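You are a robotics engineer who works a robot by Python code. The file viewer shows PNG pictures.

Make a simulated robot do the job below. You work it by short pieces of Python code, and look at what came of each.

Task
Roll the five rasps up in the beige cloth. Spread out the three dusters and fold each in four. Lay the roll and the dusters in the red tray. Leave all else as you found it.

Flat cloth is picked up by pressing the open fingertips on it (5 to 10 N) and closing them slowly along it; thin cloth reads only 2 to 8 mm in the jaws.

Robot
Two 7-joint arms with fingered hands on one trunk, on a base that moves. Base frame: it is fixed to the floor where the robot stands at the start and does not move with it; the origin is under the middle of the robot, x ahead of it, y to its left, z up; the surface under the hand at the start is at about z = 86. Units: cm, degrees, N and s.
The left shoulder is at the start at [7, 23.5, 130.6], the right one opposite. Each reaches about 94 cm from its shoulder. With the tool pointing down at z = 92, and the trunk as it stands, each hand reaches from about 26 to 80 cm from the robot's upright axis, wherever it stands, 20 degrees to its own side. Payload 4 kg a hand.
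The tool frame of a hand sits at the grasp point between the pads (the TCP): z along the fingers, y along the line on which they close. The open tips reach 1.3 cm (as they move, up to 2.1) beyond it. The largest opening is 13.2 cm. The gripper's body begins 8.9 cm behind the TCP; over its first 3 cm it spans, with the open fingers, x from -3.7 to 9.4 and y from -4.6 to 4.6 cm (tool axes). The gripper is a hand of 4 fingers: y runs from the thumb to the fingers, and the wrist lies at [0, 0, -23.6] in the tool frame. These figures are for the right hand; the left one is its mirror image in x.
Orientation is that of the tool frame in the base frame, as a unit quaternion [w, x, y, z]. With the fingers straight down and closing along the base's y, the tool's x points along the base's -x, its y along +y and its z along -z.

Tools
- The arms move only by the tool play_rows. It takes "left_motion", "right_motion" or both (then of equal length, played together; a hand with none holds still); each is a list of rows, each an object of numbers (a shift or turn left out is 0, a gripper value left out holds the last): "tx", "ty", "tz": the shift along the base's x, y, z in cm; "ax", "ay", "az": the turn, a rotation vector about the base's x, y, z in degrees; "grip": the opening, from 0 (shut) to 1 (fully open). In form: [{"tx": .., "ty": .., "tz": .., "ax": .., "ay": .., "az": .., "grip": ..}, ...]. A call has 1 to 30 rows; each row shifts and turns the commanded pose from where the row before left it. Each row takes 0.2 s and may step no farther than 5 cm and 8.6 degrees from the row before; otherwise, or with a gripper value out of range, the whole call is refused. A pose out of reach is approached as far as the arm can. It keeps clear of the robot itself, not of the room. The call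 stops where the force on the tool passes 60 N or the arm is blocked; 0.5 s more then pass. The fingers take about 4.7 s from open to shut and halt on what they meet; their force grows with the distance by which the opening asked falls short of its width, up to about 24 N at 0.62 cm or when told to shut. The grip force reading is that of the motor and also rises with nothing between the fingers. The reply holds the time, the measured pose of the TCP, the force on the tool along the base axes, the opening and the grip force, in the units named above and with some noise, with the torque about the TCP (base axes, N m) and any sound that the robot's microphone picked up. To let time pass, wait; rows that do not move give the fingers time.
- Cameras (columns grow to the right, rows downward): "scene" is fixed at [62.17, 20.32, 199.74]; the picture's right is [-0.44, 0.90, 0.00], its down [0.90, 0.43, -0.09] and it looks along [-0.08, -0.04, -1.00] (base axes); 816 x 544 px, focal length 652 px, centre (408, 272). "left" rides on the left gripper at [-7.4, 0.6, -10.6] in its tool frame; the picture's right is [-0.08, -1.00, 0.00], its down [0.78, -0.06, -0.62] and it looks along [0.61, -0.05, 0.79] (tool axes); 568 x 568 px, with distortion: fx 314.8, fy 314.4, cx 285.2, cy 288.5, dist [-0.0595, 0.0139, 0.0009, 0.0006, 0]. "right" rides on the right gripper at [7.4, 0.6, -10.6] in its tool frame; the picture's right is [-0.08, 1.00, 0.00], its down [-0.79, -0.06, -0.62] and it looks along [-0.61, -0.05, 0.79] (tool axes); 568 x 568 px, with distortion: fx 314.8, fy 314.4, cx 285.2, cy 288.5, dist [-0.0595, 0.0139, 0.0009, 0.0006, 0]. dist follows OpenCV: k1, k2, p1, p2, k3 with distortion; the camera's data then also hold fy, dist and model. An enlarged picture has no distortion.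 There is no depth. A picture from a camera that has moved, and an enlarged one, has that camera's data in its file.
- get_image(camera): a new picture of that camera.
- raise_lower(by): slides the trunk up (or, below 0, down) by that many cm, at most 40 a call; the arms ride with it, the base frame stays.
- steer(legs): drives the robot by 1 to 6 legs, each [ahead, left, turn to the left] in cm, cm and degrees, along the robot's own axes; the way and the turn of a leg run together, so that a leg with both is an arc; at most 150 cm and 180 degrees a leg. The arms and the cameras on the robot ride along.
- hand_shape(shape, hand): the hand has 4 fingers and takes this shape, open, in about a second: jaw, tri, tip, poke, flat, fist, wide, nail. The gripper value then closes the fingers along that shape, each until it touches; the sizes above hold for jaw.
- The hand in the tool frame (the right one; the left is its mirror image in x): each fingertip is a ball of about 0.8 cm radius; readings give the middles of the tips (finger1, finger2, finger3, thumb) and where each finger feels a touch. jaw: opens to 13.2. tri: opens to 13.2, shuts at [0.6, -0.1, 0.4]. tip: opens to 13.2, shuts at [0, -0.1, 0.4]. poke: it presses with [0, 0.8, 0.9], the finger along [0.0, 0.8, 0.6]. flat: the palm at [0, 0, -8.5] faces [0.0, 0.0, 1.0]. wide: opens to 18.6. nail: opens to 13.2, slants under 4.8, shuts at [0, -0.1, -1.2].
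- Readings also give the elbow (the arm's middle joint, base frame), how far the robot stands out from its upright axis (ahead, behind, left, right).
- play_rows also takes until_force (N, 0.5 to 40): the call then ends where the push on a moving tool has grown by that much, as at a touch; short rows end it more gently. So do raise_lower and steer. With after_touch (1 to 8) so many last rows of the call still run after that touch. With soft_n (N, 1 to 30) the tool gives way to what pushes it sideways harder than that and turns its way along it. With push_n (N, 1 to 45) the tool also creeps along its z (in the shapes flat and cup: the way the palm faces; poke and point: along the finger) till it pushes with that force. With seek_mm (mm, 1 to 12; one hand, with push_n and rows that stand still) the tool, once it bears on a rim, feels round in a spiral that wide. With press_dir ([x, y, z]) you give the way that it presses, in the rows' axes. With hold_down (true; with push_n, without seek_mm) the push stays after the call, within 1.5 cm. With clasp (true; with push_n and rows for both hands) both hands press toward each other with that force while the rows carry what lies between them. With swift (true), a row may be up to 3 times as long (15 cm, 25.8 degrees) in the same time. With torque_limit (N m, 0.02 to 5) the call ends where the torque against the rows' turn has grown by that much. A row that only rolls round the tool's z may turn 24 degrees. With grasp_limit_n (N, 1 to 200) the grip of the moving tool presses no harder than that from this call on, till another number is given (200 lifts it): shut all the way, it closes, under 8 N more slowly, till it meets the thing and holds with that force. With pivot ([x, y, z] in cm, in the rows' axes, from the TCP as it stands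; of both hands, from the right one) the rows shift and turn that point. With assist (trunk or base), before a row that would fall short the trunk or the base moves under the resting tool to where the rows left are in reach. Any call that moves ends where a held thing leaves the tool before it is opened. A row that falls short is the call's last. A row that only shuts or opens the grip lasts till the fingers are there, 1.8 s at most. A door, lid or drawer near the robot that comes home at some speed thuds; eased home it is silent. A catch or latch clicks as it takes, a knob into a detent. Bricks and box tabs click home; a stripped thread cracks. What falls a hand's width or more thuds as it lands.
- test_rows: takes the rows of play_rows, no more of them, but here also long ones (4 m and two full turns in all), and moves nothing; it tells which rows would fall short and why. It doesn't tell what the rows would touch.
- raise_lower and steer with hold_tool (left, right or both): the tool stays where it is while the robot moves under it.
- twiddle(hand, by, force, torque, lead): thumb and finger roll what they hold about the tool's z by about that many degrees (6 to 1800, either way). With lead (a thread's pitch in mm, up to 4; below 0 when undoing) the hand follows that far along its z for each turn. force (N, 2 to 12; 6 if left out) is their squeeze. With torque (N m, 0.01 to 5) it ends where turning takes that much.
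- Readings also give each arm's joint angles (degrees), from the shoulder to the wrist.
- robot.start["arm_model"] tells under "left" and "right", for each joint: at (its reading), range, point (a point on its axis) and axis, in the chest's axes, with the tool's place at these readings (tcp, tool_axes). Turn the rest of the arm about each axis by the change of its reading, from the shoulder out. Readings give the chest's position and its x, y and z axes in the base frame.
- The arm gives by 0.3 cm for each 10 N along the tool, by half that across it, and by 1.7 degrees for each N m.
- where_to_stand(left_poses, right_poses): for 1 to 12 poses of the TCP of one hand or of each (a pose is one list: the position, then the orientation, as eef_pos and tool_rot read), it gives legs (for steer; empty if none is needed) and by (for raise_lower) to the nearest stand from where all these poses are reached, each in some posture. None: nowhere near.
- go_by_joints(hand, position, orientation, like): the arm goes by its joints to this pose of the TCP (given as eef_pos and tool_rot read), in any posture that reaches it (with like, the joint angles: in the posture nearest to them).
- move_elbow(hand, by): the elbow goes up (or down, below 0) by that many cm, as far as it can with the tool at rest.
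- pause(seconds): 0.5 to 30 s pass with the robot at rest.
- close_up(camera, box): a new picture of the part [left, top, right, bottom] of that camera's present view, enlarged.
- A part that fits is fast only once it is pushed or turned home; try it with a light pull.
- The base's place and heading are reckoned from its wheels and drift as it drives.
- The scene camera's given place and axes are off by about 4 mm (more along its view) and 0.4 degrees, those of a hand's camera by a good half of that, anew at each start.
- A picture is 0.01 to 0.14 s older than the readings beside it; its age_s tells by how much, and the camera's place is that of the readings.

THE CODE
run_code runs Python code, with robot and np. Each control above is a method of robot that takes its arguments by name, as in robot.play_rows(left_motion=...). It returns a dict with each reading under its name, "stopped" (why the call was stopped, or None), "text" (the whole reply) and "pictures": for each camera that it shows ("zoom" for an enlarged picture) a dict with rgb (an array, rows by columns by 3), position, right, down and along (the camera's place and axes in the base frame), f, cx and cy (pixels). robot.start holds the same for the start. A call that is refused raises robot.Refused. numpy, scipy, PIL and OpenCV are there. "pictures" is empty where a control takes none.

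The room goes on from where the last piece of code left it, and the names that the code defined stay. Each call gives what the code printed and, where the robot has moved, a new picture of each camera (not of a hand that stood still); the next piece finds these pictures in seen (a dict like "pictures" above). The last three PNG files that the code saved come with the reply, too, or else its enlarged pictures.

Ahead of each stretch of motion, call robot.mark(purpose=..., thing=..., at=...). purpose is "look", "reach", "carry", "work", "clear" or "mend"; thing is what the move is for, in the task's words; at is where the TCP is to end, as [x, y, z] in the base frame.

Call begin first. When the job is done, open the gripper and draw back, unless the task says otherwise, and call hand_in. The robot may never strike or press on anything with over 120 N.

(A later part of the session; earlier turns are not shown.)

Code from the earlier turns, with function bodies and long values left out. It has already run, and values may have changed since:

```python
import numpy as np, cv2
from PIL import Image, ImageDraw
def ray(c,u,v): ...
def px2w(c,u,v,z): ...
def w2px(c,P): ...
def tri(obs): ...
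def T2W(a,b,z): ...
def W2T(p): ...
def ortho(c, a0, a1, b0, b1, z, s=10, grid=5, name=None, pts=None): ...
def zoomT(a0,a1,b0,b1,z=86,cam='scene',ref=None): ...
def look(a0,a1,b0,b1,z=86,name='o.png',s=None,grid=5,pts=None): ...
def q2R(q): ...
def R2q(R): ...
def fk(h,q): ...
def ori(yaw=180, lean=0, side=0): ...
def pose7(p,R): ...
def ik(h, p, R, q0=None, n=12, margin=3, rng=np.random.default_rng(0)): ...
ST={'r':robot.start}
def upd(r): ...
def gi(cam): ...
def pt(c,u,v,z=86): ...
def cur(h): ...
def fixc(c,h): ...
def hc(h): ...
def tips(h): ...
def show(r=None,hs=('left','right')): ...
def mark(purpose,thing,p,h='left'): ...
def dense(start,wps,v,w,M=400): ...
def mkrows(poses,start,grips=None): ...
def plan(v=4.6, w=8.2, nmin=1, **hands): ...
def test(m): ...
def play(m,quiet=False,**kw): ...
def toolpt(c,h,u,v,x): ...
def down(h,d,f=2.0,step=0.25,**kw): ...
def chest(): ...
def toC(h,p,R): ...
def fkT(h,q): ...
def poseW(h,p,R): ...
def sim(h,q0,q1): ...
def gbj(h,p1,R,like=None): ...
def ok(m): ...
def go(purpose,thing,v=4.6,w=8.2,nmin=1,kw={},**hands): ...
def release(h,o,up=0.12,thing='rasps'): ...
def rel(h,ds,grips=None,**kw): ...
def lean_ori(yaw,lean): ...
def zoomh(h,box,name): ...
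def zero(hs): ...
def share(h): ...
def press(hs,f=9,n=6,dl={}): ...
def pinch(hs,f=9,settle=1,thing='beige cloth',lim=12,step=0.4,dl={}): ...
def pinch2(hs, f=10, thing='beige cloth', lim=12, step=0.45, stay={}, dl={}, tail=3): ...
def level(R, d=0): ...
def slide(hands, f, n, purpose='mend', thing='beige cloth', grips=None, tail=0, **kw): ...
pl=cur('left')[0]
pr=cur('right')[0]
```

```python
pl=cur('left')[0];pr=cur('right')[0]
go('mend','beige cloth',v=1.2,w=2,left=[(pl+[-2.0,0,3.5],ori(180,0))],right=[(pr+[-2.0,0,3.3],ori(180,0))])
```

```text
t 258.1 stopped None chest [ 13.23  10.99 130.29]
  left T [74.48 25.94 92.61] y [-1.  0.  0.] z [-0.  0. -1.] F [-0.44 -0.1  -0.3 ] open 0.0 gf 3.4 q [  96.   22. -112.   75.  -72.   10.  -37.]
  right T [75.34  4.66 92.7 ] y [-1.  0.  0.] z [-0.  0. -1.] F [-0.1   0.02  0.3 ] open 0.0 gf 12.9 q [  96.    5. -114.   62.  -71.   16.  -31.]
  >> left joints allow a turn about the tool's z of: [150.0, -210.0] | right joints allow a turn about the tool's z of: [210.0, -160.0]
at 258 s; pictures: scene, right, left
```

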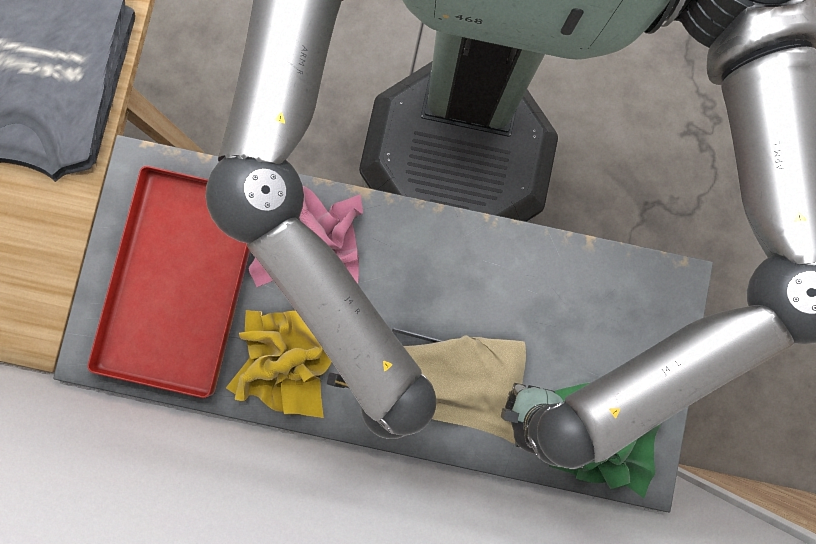

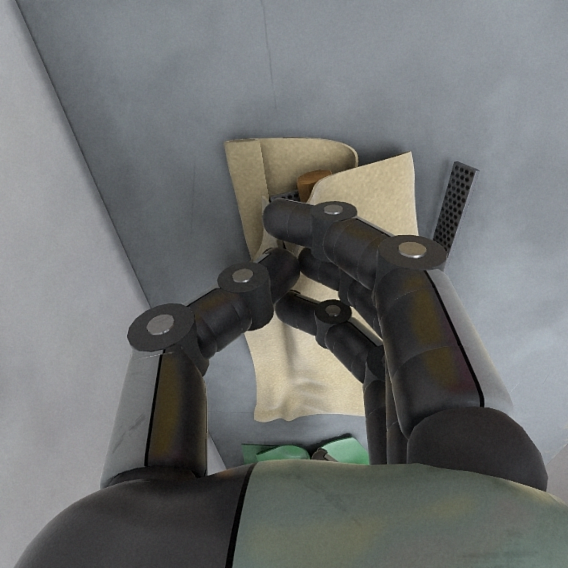

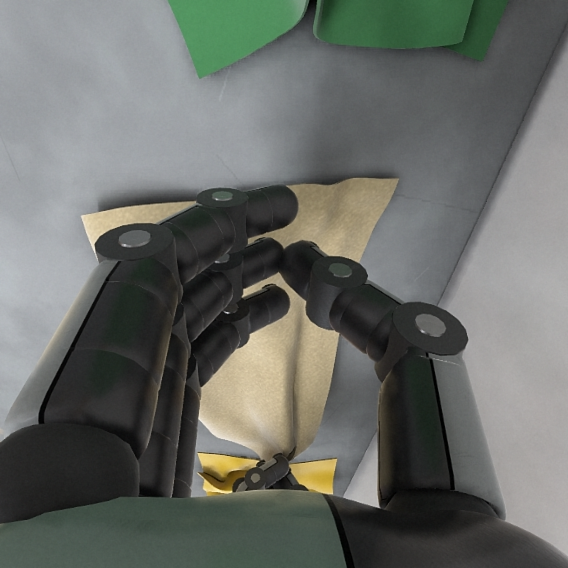

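```python
go('mend','beige cloth',v=1.6,w=3,right=[((73.0,6.0,97.5),ori(180,0))],left=[((76.5,26.5,95.5),ori(180,0),4.5)])
c,_=look(60,86,-4,34,z=88,name='o.png')
cl=hc('left');Image.fromarray(cl['rgb']).resize((1000,1000),Image.LANCZOS).save('l.png')
cr=hc('right');Image.fromarray(cr['rgb']).resize((1000,1000),Image.LANCZOS).save('r.png')
```

```text
t 259.8 stopped None chest [ 13.19  11.02 130.38]
  right T [72.96  5.98 97.47] y [-1.   -0.01 -0.  ] z [ 0. -0. -1.] F [-0.07 -0.29  0.  ] open 0.0 gf 13.1 q [ 102.    6. -113.   72.  -72.   18.  -24.]
  left T [76.53 26.47 95.54] y [-1. -0. -0.] z [ 0. -0. -1.] F [ 0.12  0.07 -0.1 ] open 4.35 gf 0.1 q [ 100.   20. -115.   71.  -72.   15.  -38.]
  >> left joints allow a turn about the tool's z of: [150.0, -210.0] | right joints allow a turn about the tool's z of: [200.0, -170.0]
at 260 s; pictures: scene, right, left, o.png, l.png, r.png
```

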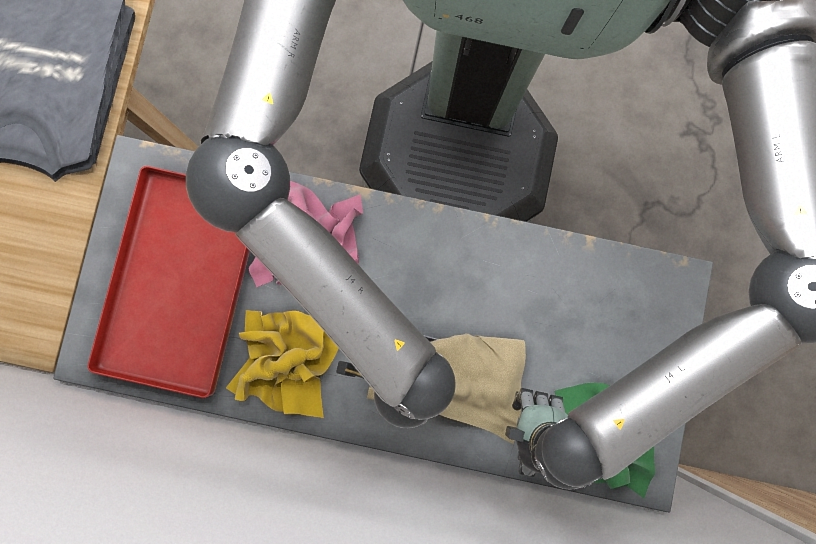

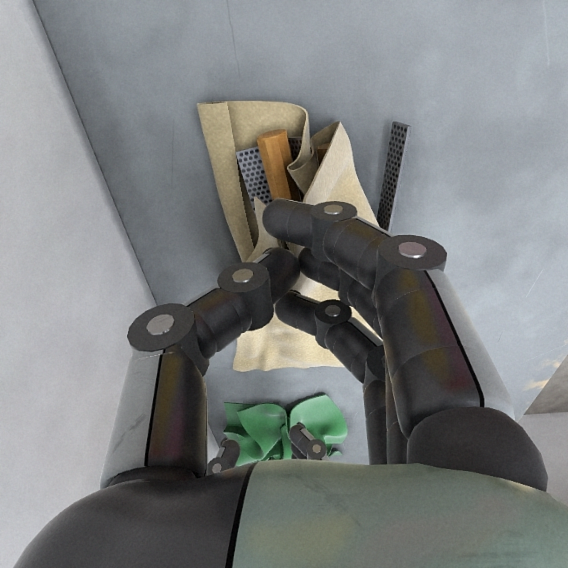

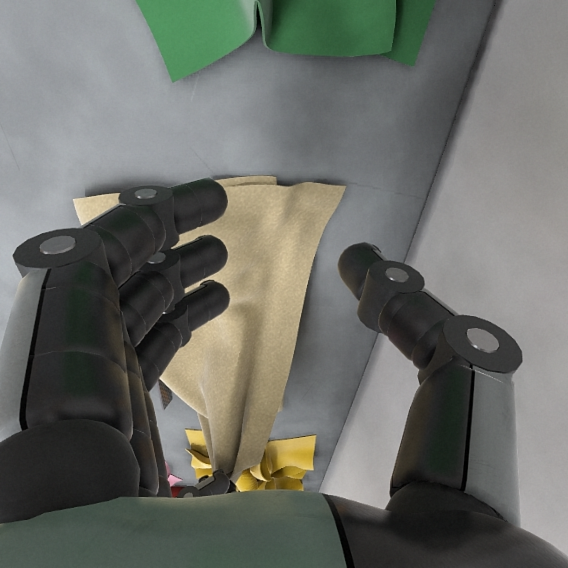

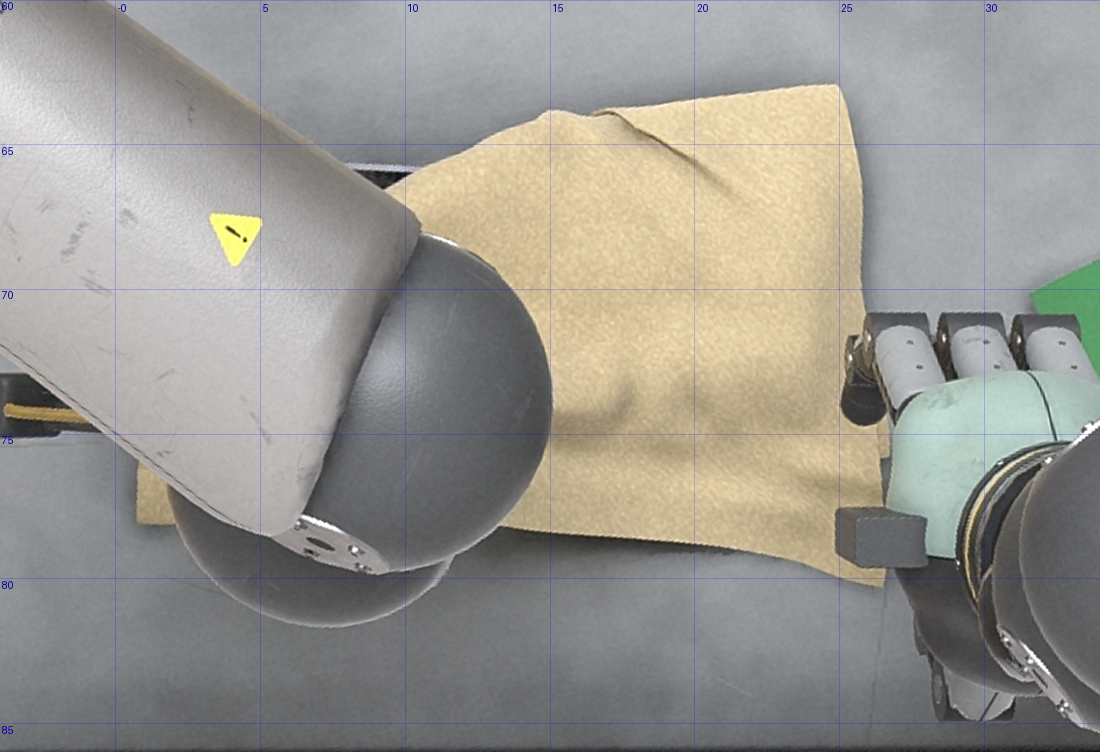

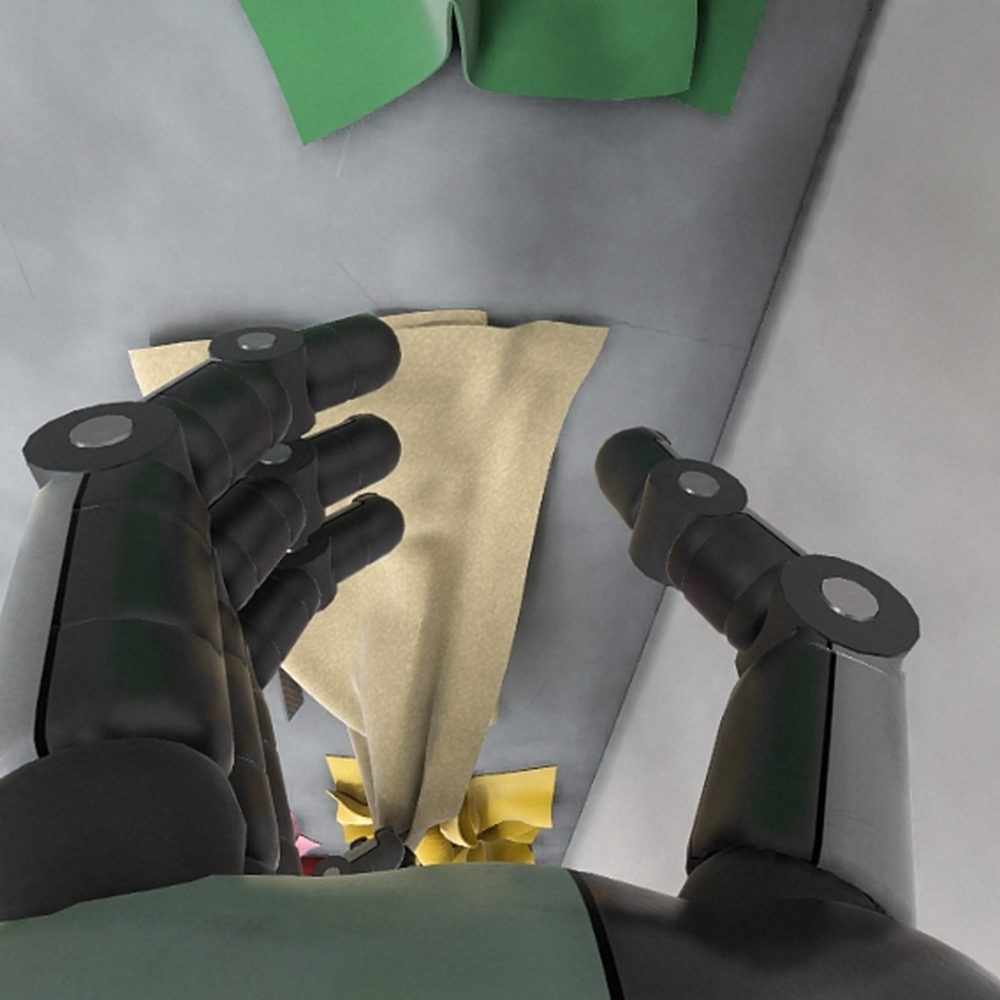

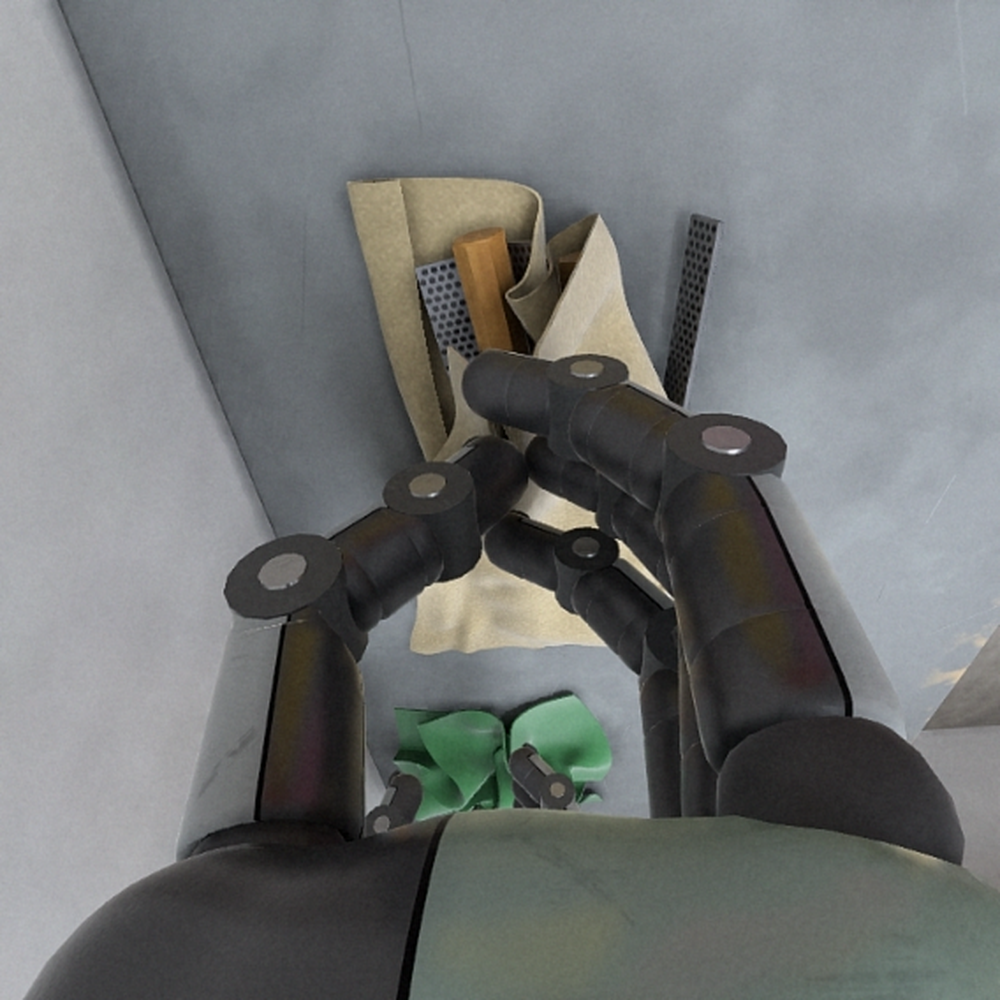

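```python
z=zoomh('left',[190,130,390,330],'l.png')
a=ortho(cl,68,84,12,32,86.6,s=45,grid=1,name='o.png')
z=zoomh('right',[200,290,380,470],'r.png')
```

```text
at 260 s; pictures: l.png, o.png, r.png
```

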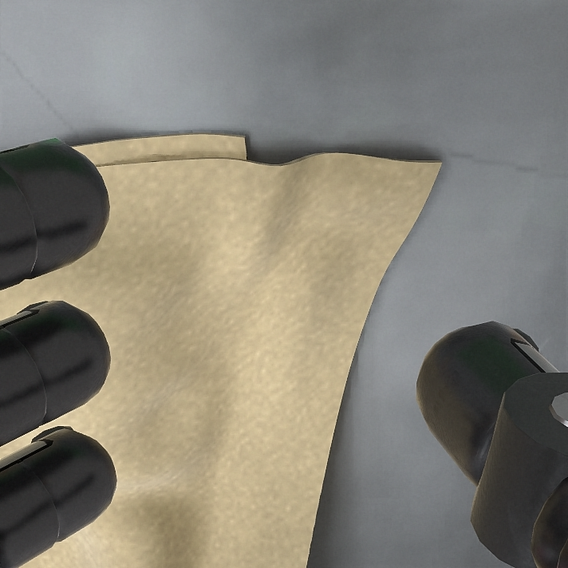

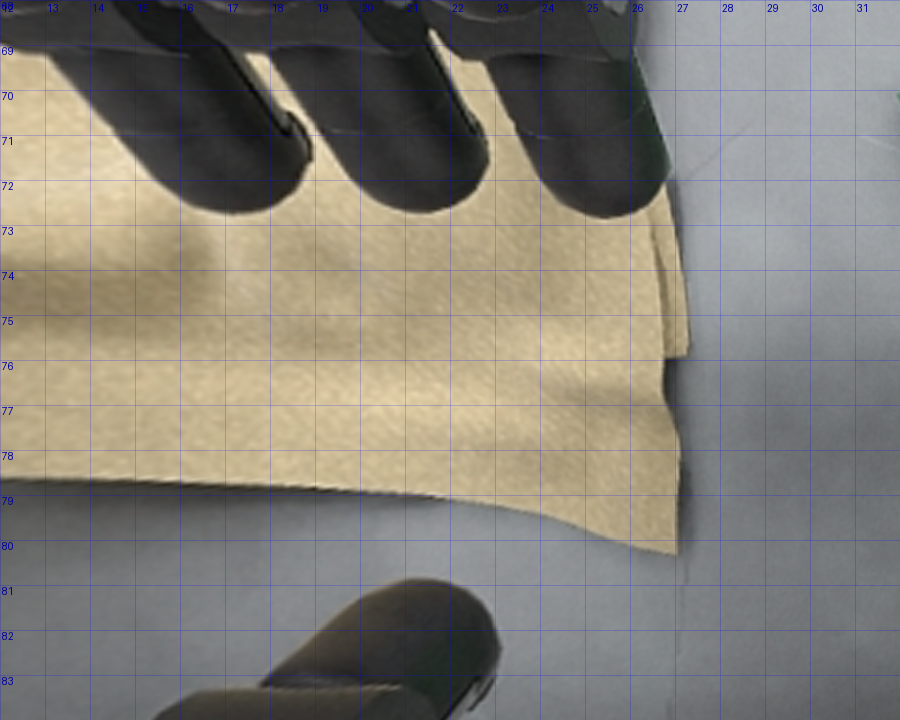

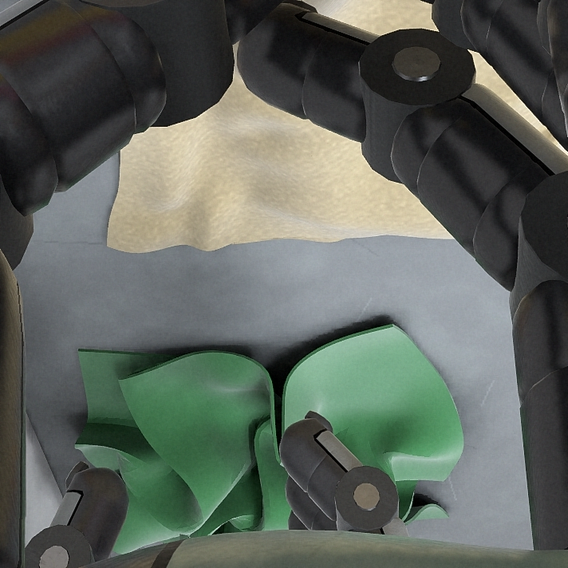

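```python
go('mend','beige cloth',v=1.6,w=3,left=[((77.8,20.0,91.8),ori(180,-4,-6),4.2)],right=[((73.0,3.6,98.0),ori(180,0))])
cl=hc('left');Image.fromarray(cl['rgb']).resize((1000,1000),Image.LANCZOS).save('l.png')
a=ortho(cl,68,84,8,30,87.5,s=45,grid=1,name='o.png',pts=list(tips('left')))
cr=hc('right');Image.fromarray(cr['rgb']).resize((1000,1000),Image.LANCZOS).save('r.png')
print(W2T(cl['position']),W2T(cr['position']))
```

```text
t 261.7 stopped None chest [ 13.2   10.94 130.39]
  left T [77.77 19.96 91.73] y [-1.    0.    0.07] z [-0.07 -0.1  -0.99] F [-0.12 -0.07 -0.5 ] open 4.17 gf 0.1 q [  93.   10. -115.   56.  -69.   23.  -42.]
  right T [72.99  3.61 98.04] y [-1.  0. -0.] z [ 0. -0. -1.] F [-0.61  0.46  0.  ] open 0.0 gf 12.9 q [ 103.   10. -113.   75.  -73.   17.  -25.]
  >> left joints allow a turn about the tool's z of: [150.0, -220.0] | right joints allow a turn about the tool's z of: [200.0, -170.0]
[ 77.83  28.36 101.5 ] [ 72.36  -3.85 108.63]
at 262 s; pictures: scene, right, left, l.png, o.png, r.png
```

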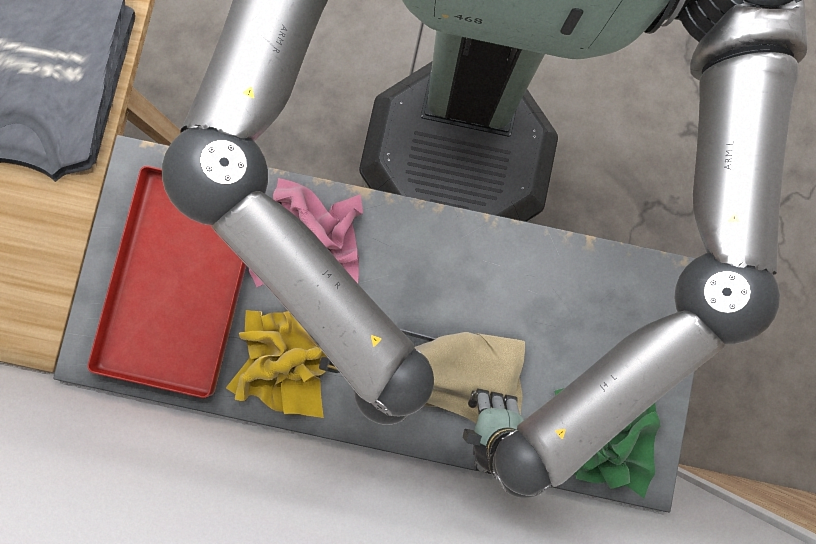

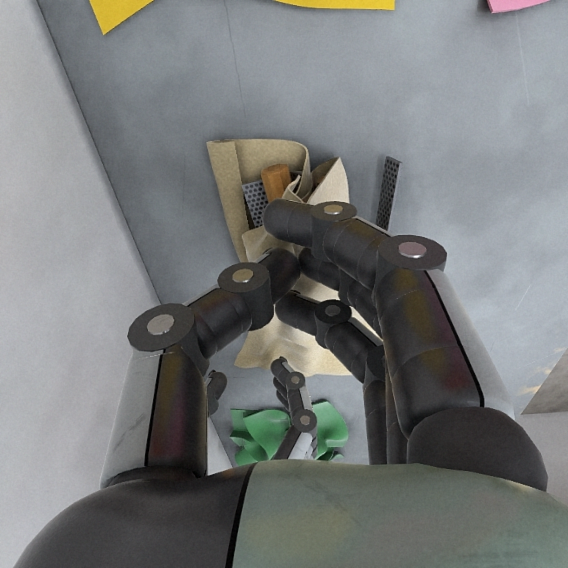

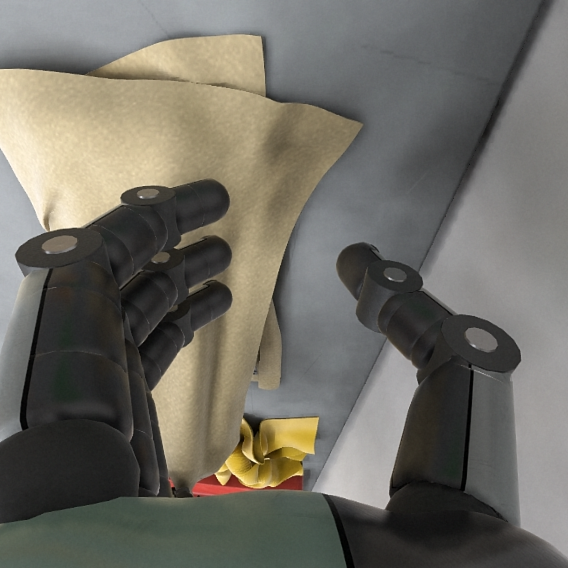

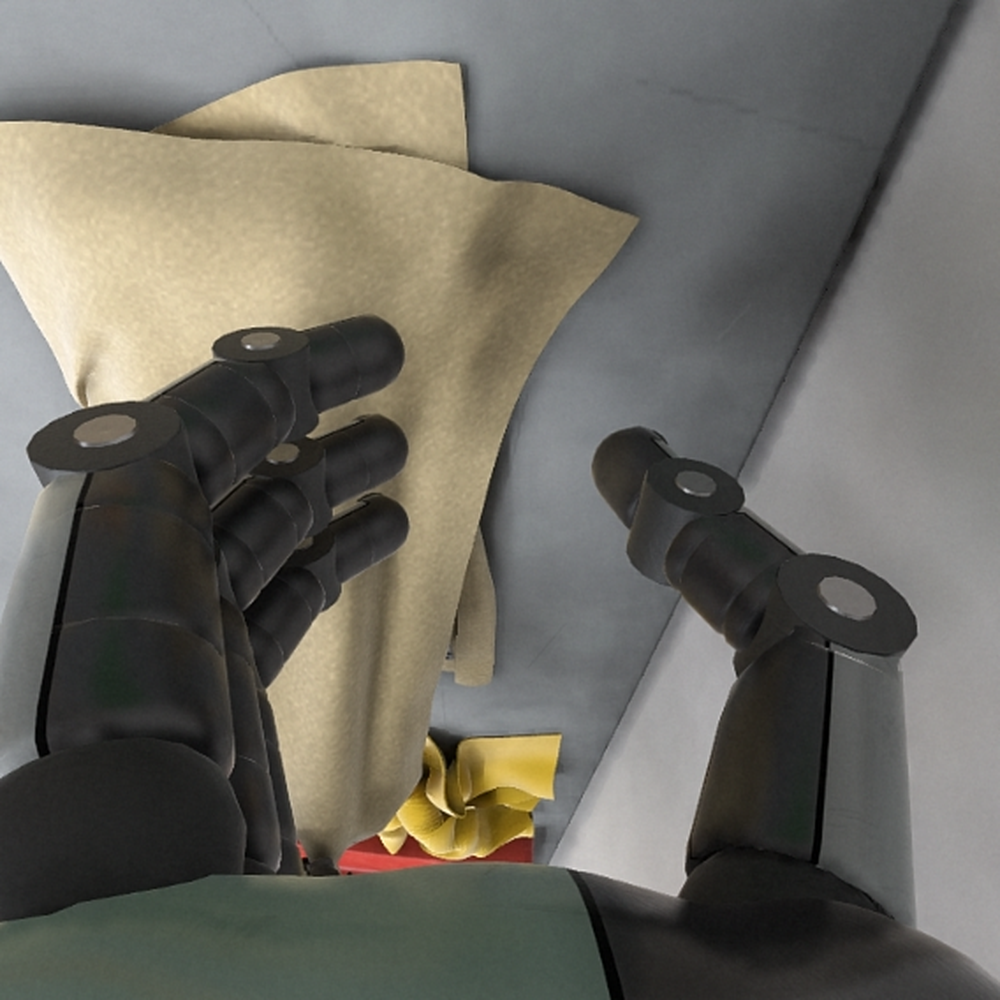

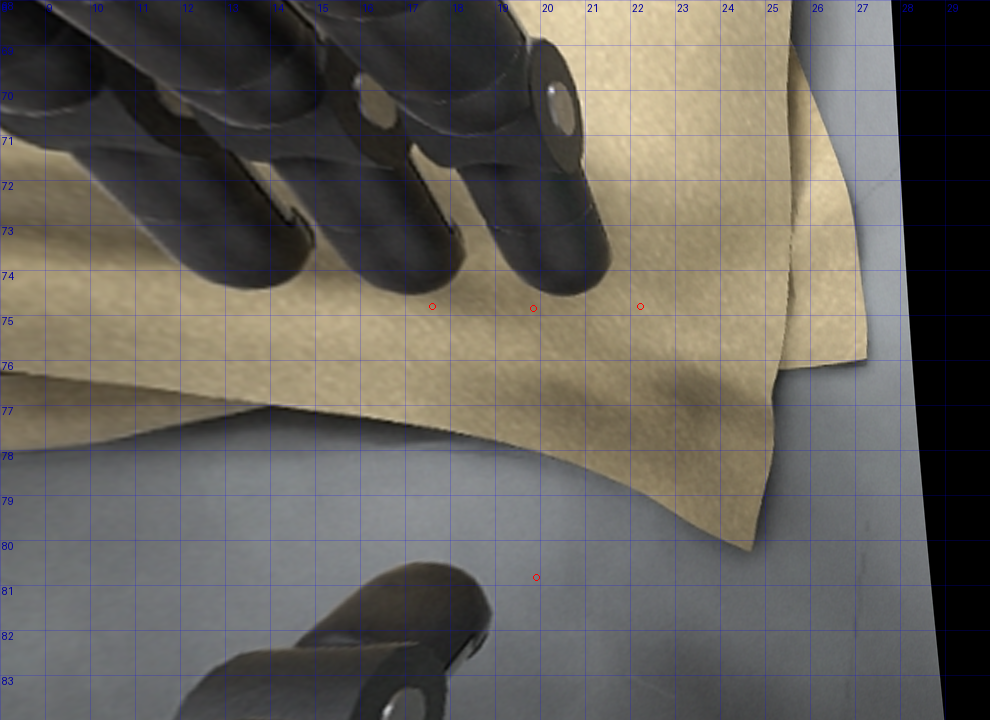

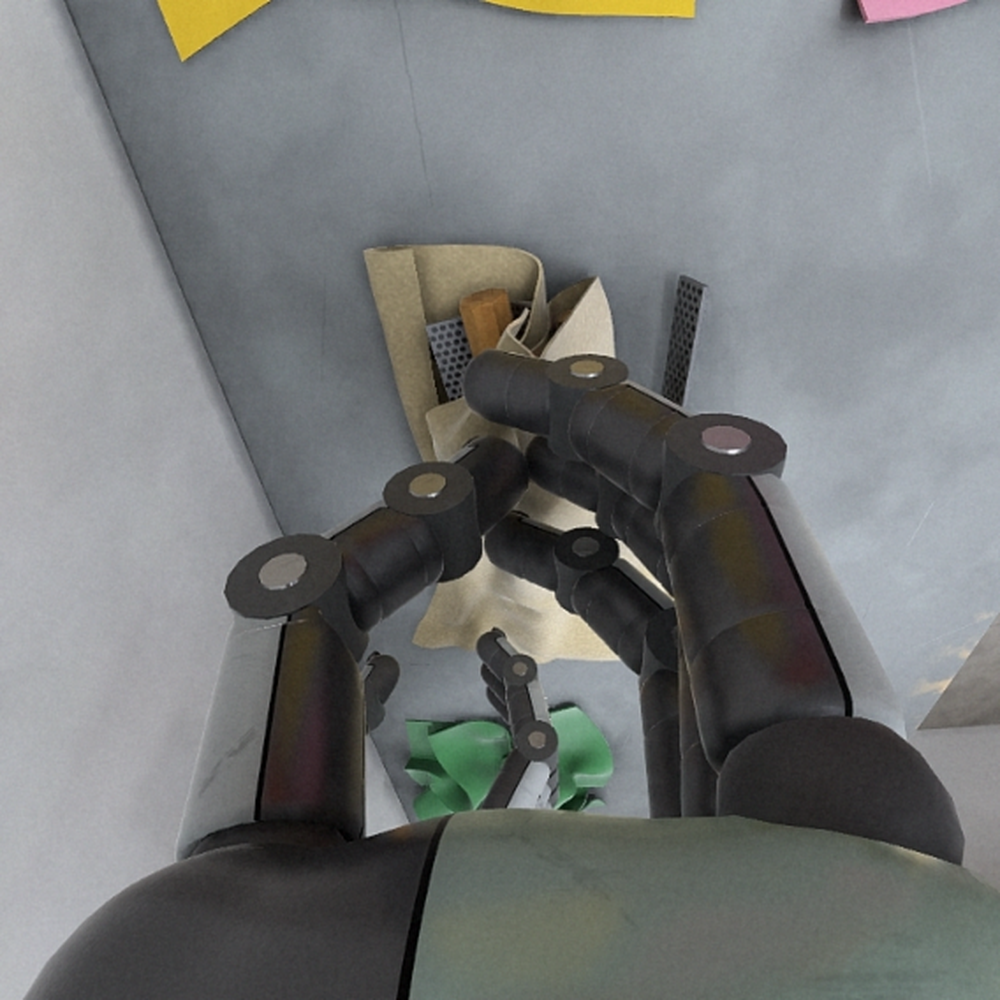

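```python
RL=ori(180,-10,-10)
go('mend','beige cloth',v=1.0,w=3,kw=dict(until_force=3),left=[((77.2,18.6,88.8),RL,3.6)])
print(tips('left'))
cl=hc('left');Image.fromarray(cl['rgb']).resize((1000,1000),Image.LANCZOS).save('l.png')
```

```text
t 264.3 stopped None chest [ 13.2   10.94 130.39]
  left T [77.19 18.63 88.86] y [-0.99  0.02  0.17] z [-0.17 -0.18 -0.97] F [-0.44 -0.1  -0.3 ] open 3.72 gf 0.0 q [  89.    4. -120.   42.  -69.   35.  -49.]
  >> left joints allow a turn about the tool's z of: [150.0, -240.0]
[[74.48 20.84 88.4 ]
 [74.53 18.61 88.79]
 [74.5  16.34 89.25]
 [79.81 18.54 88.17]]
at 264 s; pictures: scene, left, l.png
```

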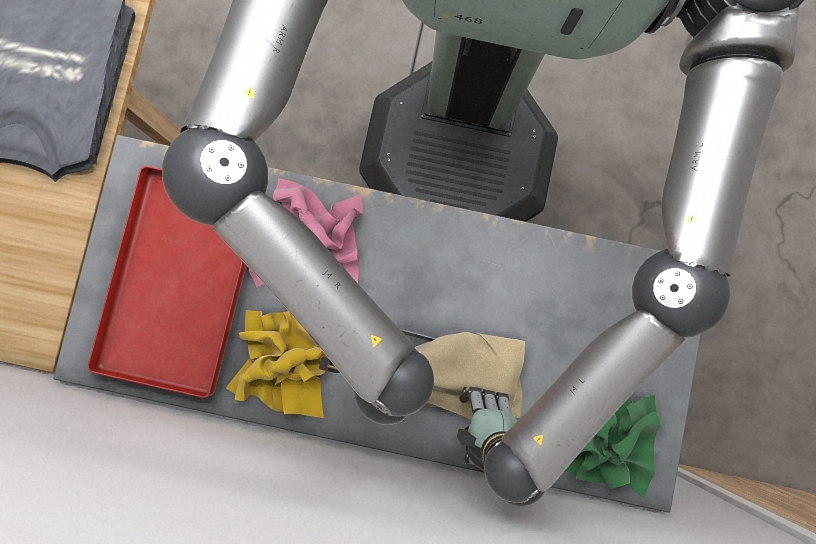

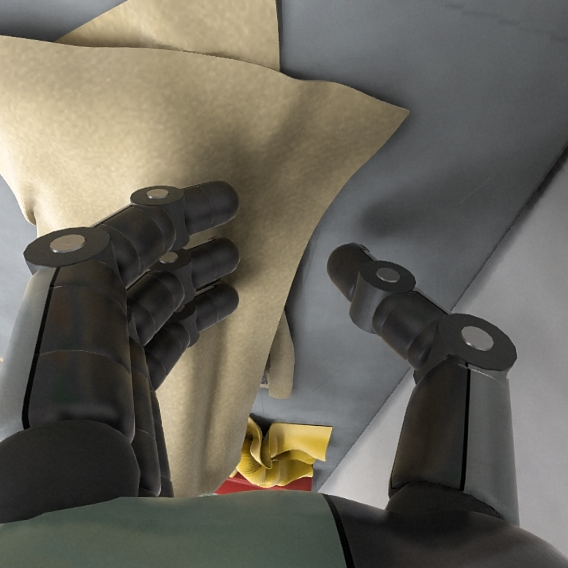

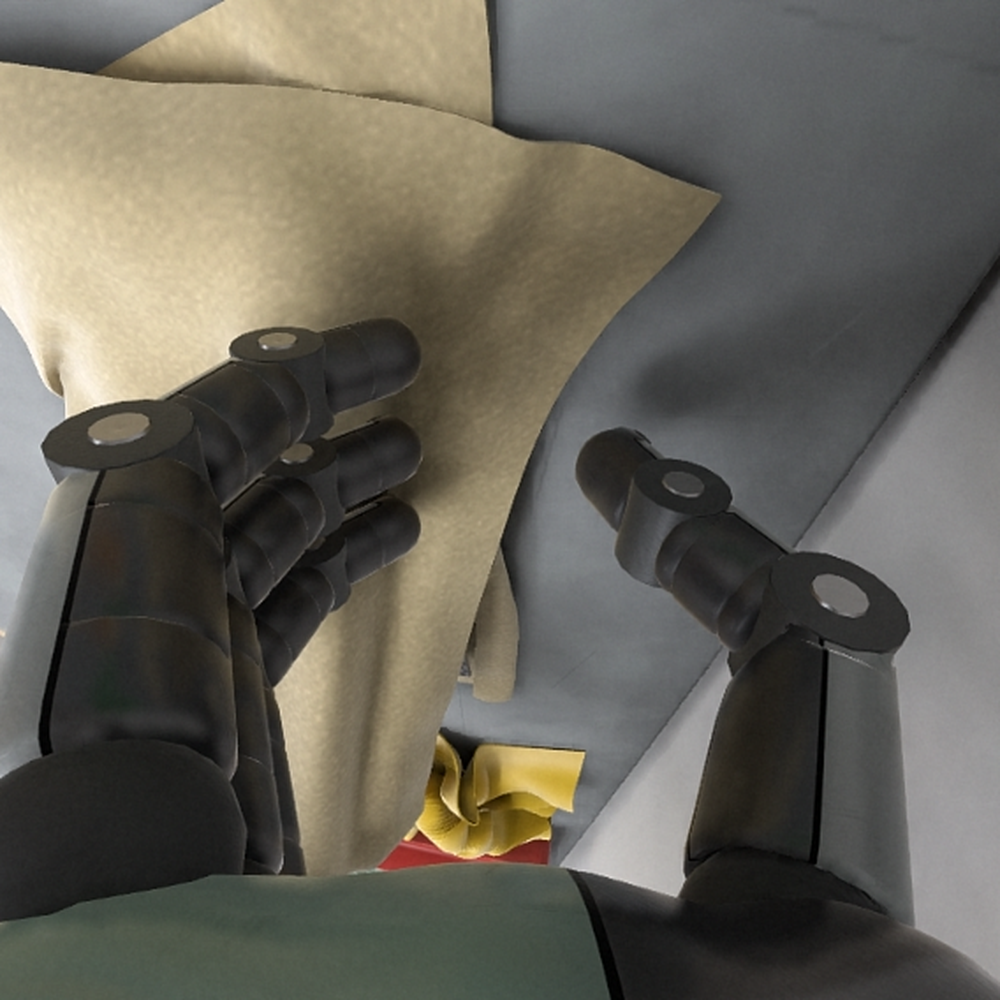

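```python
zr=zoomh('right',[190,290,330,430],'r.png')
cl=hc('left');cr=hc('right')
a=ortho(cl,70,84,10,28,87.2,s=50,grid=1,name='o.png',pts=list(tips('left')))
for z in [86.3,87,88,89]:
    print(z,[np.round(w2px(zr,np.array([T2W(np.array([a_,b_,z]))]))[0]) for a_,b_ in [(77.7,18.5),(78.2,20.5),(80.2,24.6),(77,14)]])
```

```text
Traceback (most recent call last):
  File "code104", line 6, in <module>
    print(z,[np.round(w2px(zr,np.array([T2W(np.array([a_,b_,z]))]))[0]) for a_,b_ in [(77.7,18.5),(78.2,20.5),(80.2,24.6),(77,14)]])
                                        ~~~^^^^^^^^^^^^^^^^^^^^^
TypeError: T2W() missing 2 required positional arguments: 'b' and 'z'
at 264 s; pictures: r.png, o.png
```

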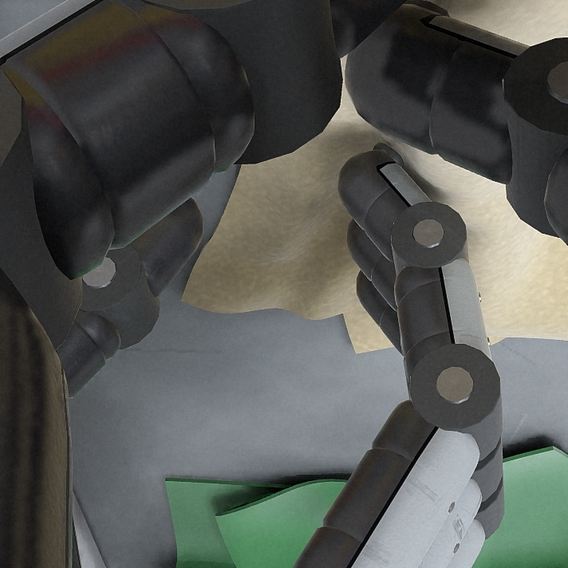

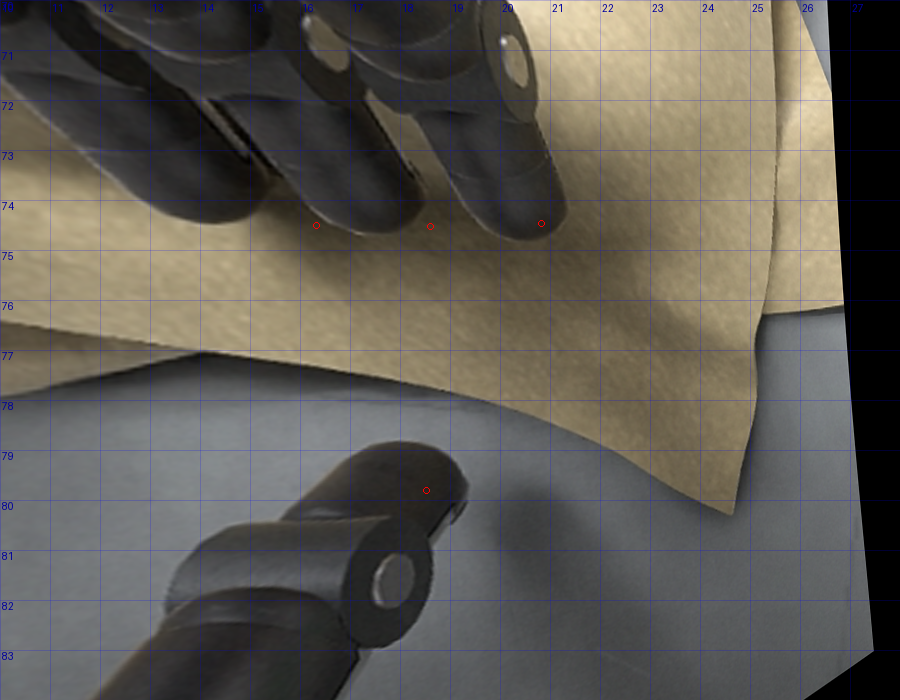

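```python
def edge_cmp(c1,c2,a0,a1,b0,b1,zs,name,s=30):
    ims=[]
    for z in zs:
        A=ortho(c1,a0,a1,b0,b1,z,s=s,grid=0).astype(float);B=ortho(c2,a0,a1,b0,b1,z,s=s,grid=0).astype(float)
        ma=(A[...,0]-A[...,2])>18;mb=(B[...,0]-B[...,2])>18
        im=np.zeros(A.shape,np.uint8);im[...,0]=ma*255;im[...,1]=mb*200;im[...,2]=B.mean(2)*0.7
        I=Image.fromarray(im);d=ImageDraw.Draw(I);d.text((3,3),'z=%g'%z)
        for b in range(int(b0),int(b1),2): d.text(((b-b0)*s,I.height-12),str(b))
        ims.append(np.array(I))
    n=len(ims)//2
    Image.fromarray(np.vstack([np.hstack(ims[:n]),np.hstack(ims[n:])])).save(name)
edge_cmp(cl,zr,73,83,14,28,[86.3,86.8,87.3,87.8,88.3,88.8],'o.png')
```

```text
at 264 s; pictures: o.png
```

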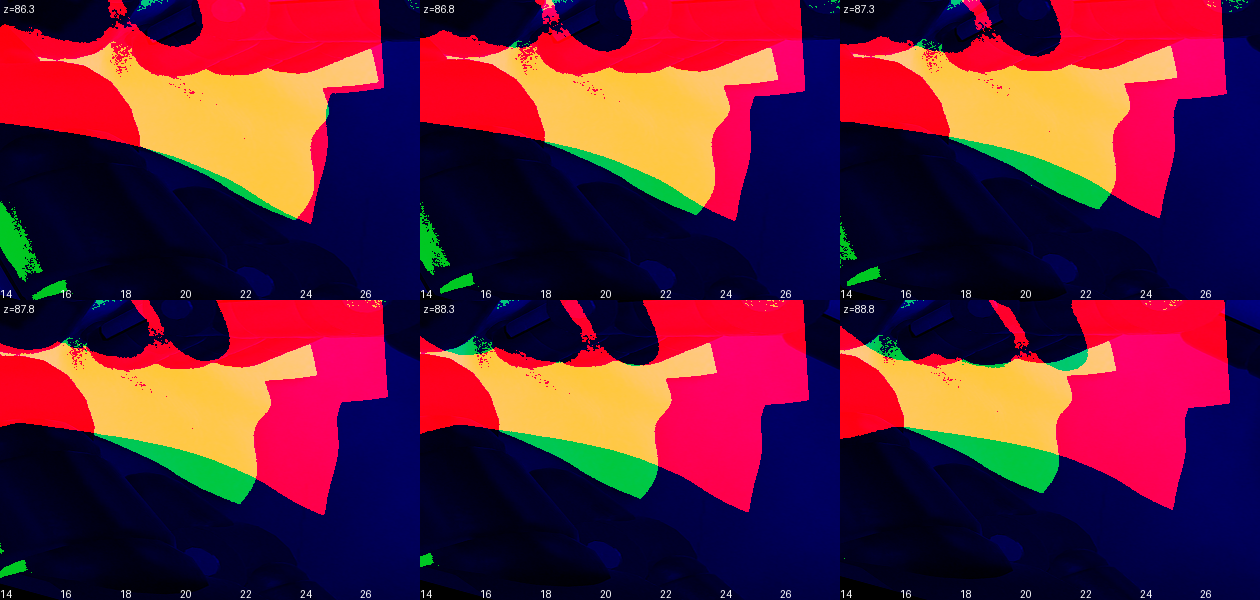

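```python
zero(['left'])
RL=ori(176,-6,-3)
go('mend','beige cloth',v=0.6,w=2.5,kw=dict(until_force=3),left=[((76.2,20.6,88.3),RL,2.9),((76.0,21.0,87.2),RL,2.9)])
print(tips('left'),share('left'))
cl=hc('left');a=ortho(cl,70,84,10,28,86.5,s=50,grid=1,name='o.png',pts=list(tips('left')))
```

```text
t 266.5 stopped stopped in row 8 (left hand): the force on the tool changed by as much as was asked; the commanded pose now lies on the row's line, as far along as the tool got chest [ 13.19  10.93 130.39]
  left T [76.07 20.7  88.41] y [-0.99  0.06  0.1 ] z [-0.11 -0.05 -0.99] F [ 0.   -0.41  0.4 ] open 2.84 gf 0.0 q [  91.    9. -118.   54.  -69.   23.  -45.]
  >> left joints allow a turn about the tool's z of: [150.0, -230.0] | stopped in row 8 (left hand): the force on the tool changed by as much as was asked; the commanded pose now lies on the row's line, as far along as the tool got
[[73.85 23.13 87.92]
 [73.68 20.85 88.02]
 [73.66 18.41 88.24]
 [78.48 20.51 87.78]] (-0.35, 0.7, -5.4)
at 266 s; pictures: scene, left, o.png
```

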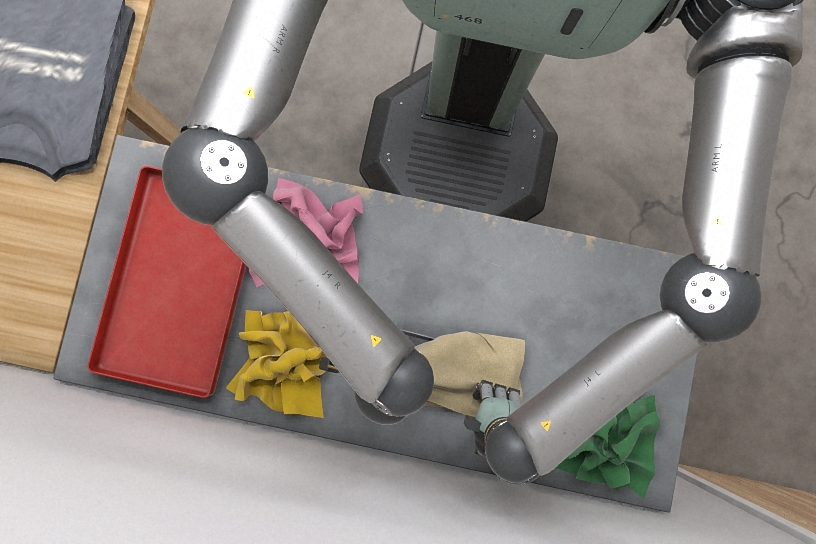

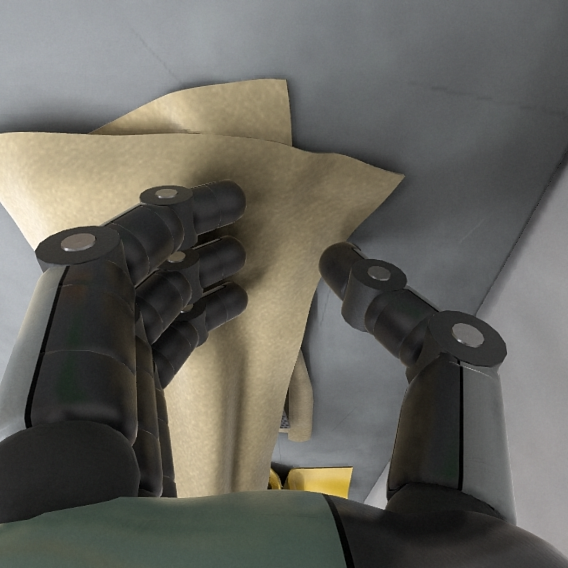

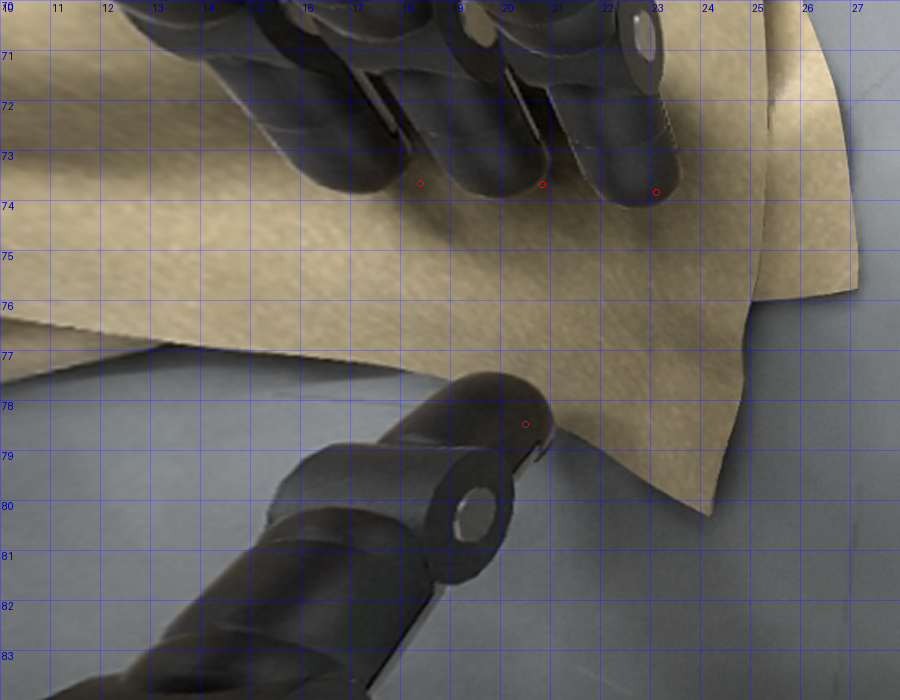

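```python
go('mend','beige cloth',v=2.6,w=4,left=[((76,22,93),ori(180,0),3.4),((68,33,98),ori(180,0),3.4)],right=[((67,3.2,99.5),ori(180,0)),((60,2.5,97),ori(180,0)),((55,2.0,91),ori(180,0))])
c,_=look(44,84,-8,36,z=87,name='o.png')
cl=hc('left');Image.fromarray(cl['rgb']).resize((1000,1000),Image.LANCZOS).save('l.png')
```

```text
t 269.7 stopped None chest [ 13.12  10.99 130.5 ]
  left T [68.12 33.03 98.02] y [-1.  0.  0.] z [-0. -0. -1.] F [-0.58 -0.27 -0.1 ] open 3.32 gf 0.1 q [ 106.   38. -116.   98.  -72.   10.  -32.]
  right T [55.03  2.1  91.03] y [-1.  0.  0.] z [-0.    0.01 -1.  ] F [-0.05 -0.19  1.1 ] open 0.0 gf 13.0 q [  98.   21. -114.  115.  -67.   -2.    2.]
  >> left joints allow a turn about the tool's z of: [150.0, -200.0] | right joints allow a turn about the tool's z of: [170.0, -180.0]
at 270 s; pictures: scene, right, left, o.png, l.png
```

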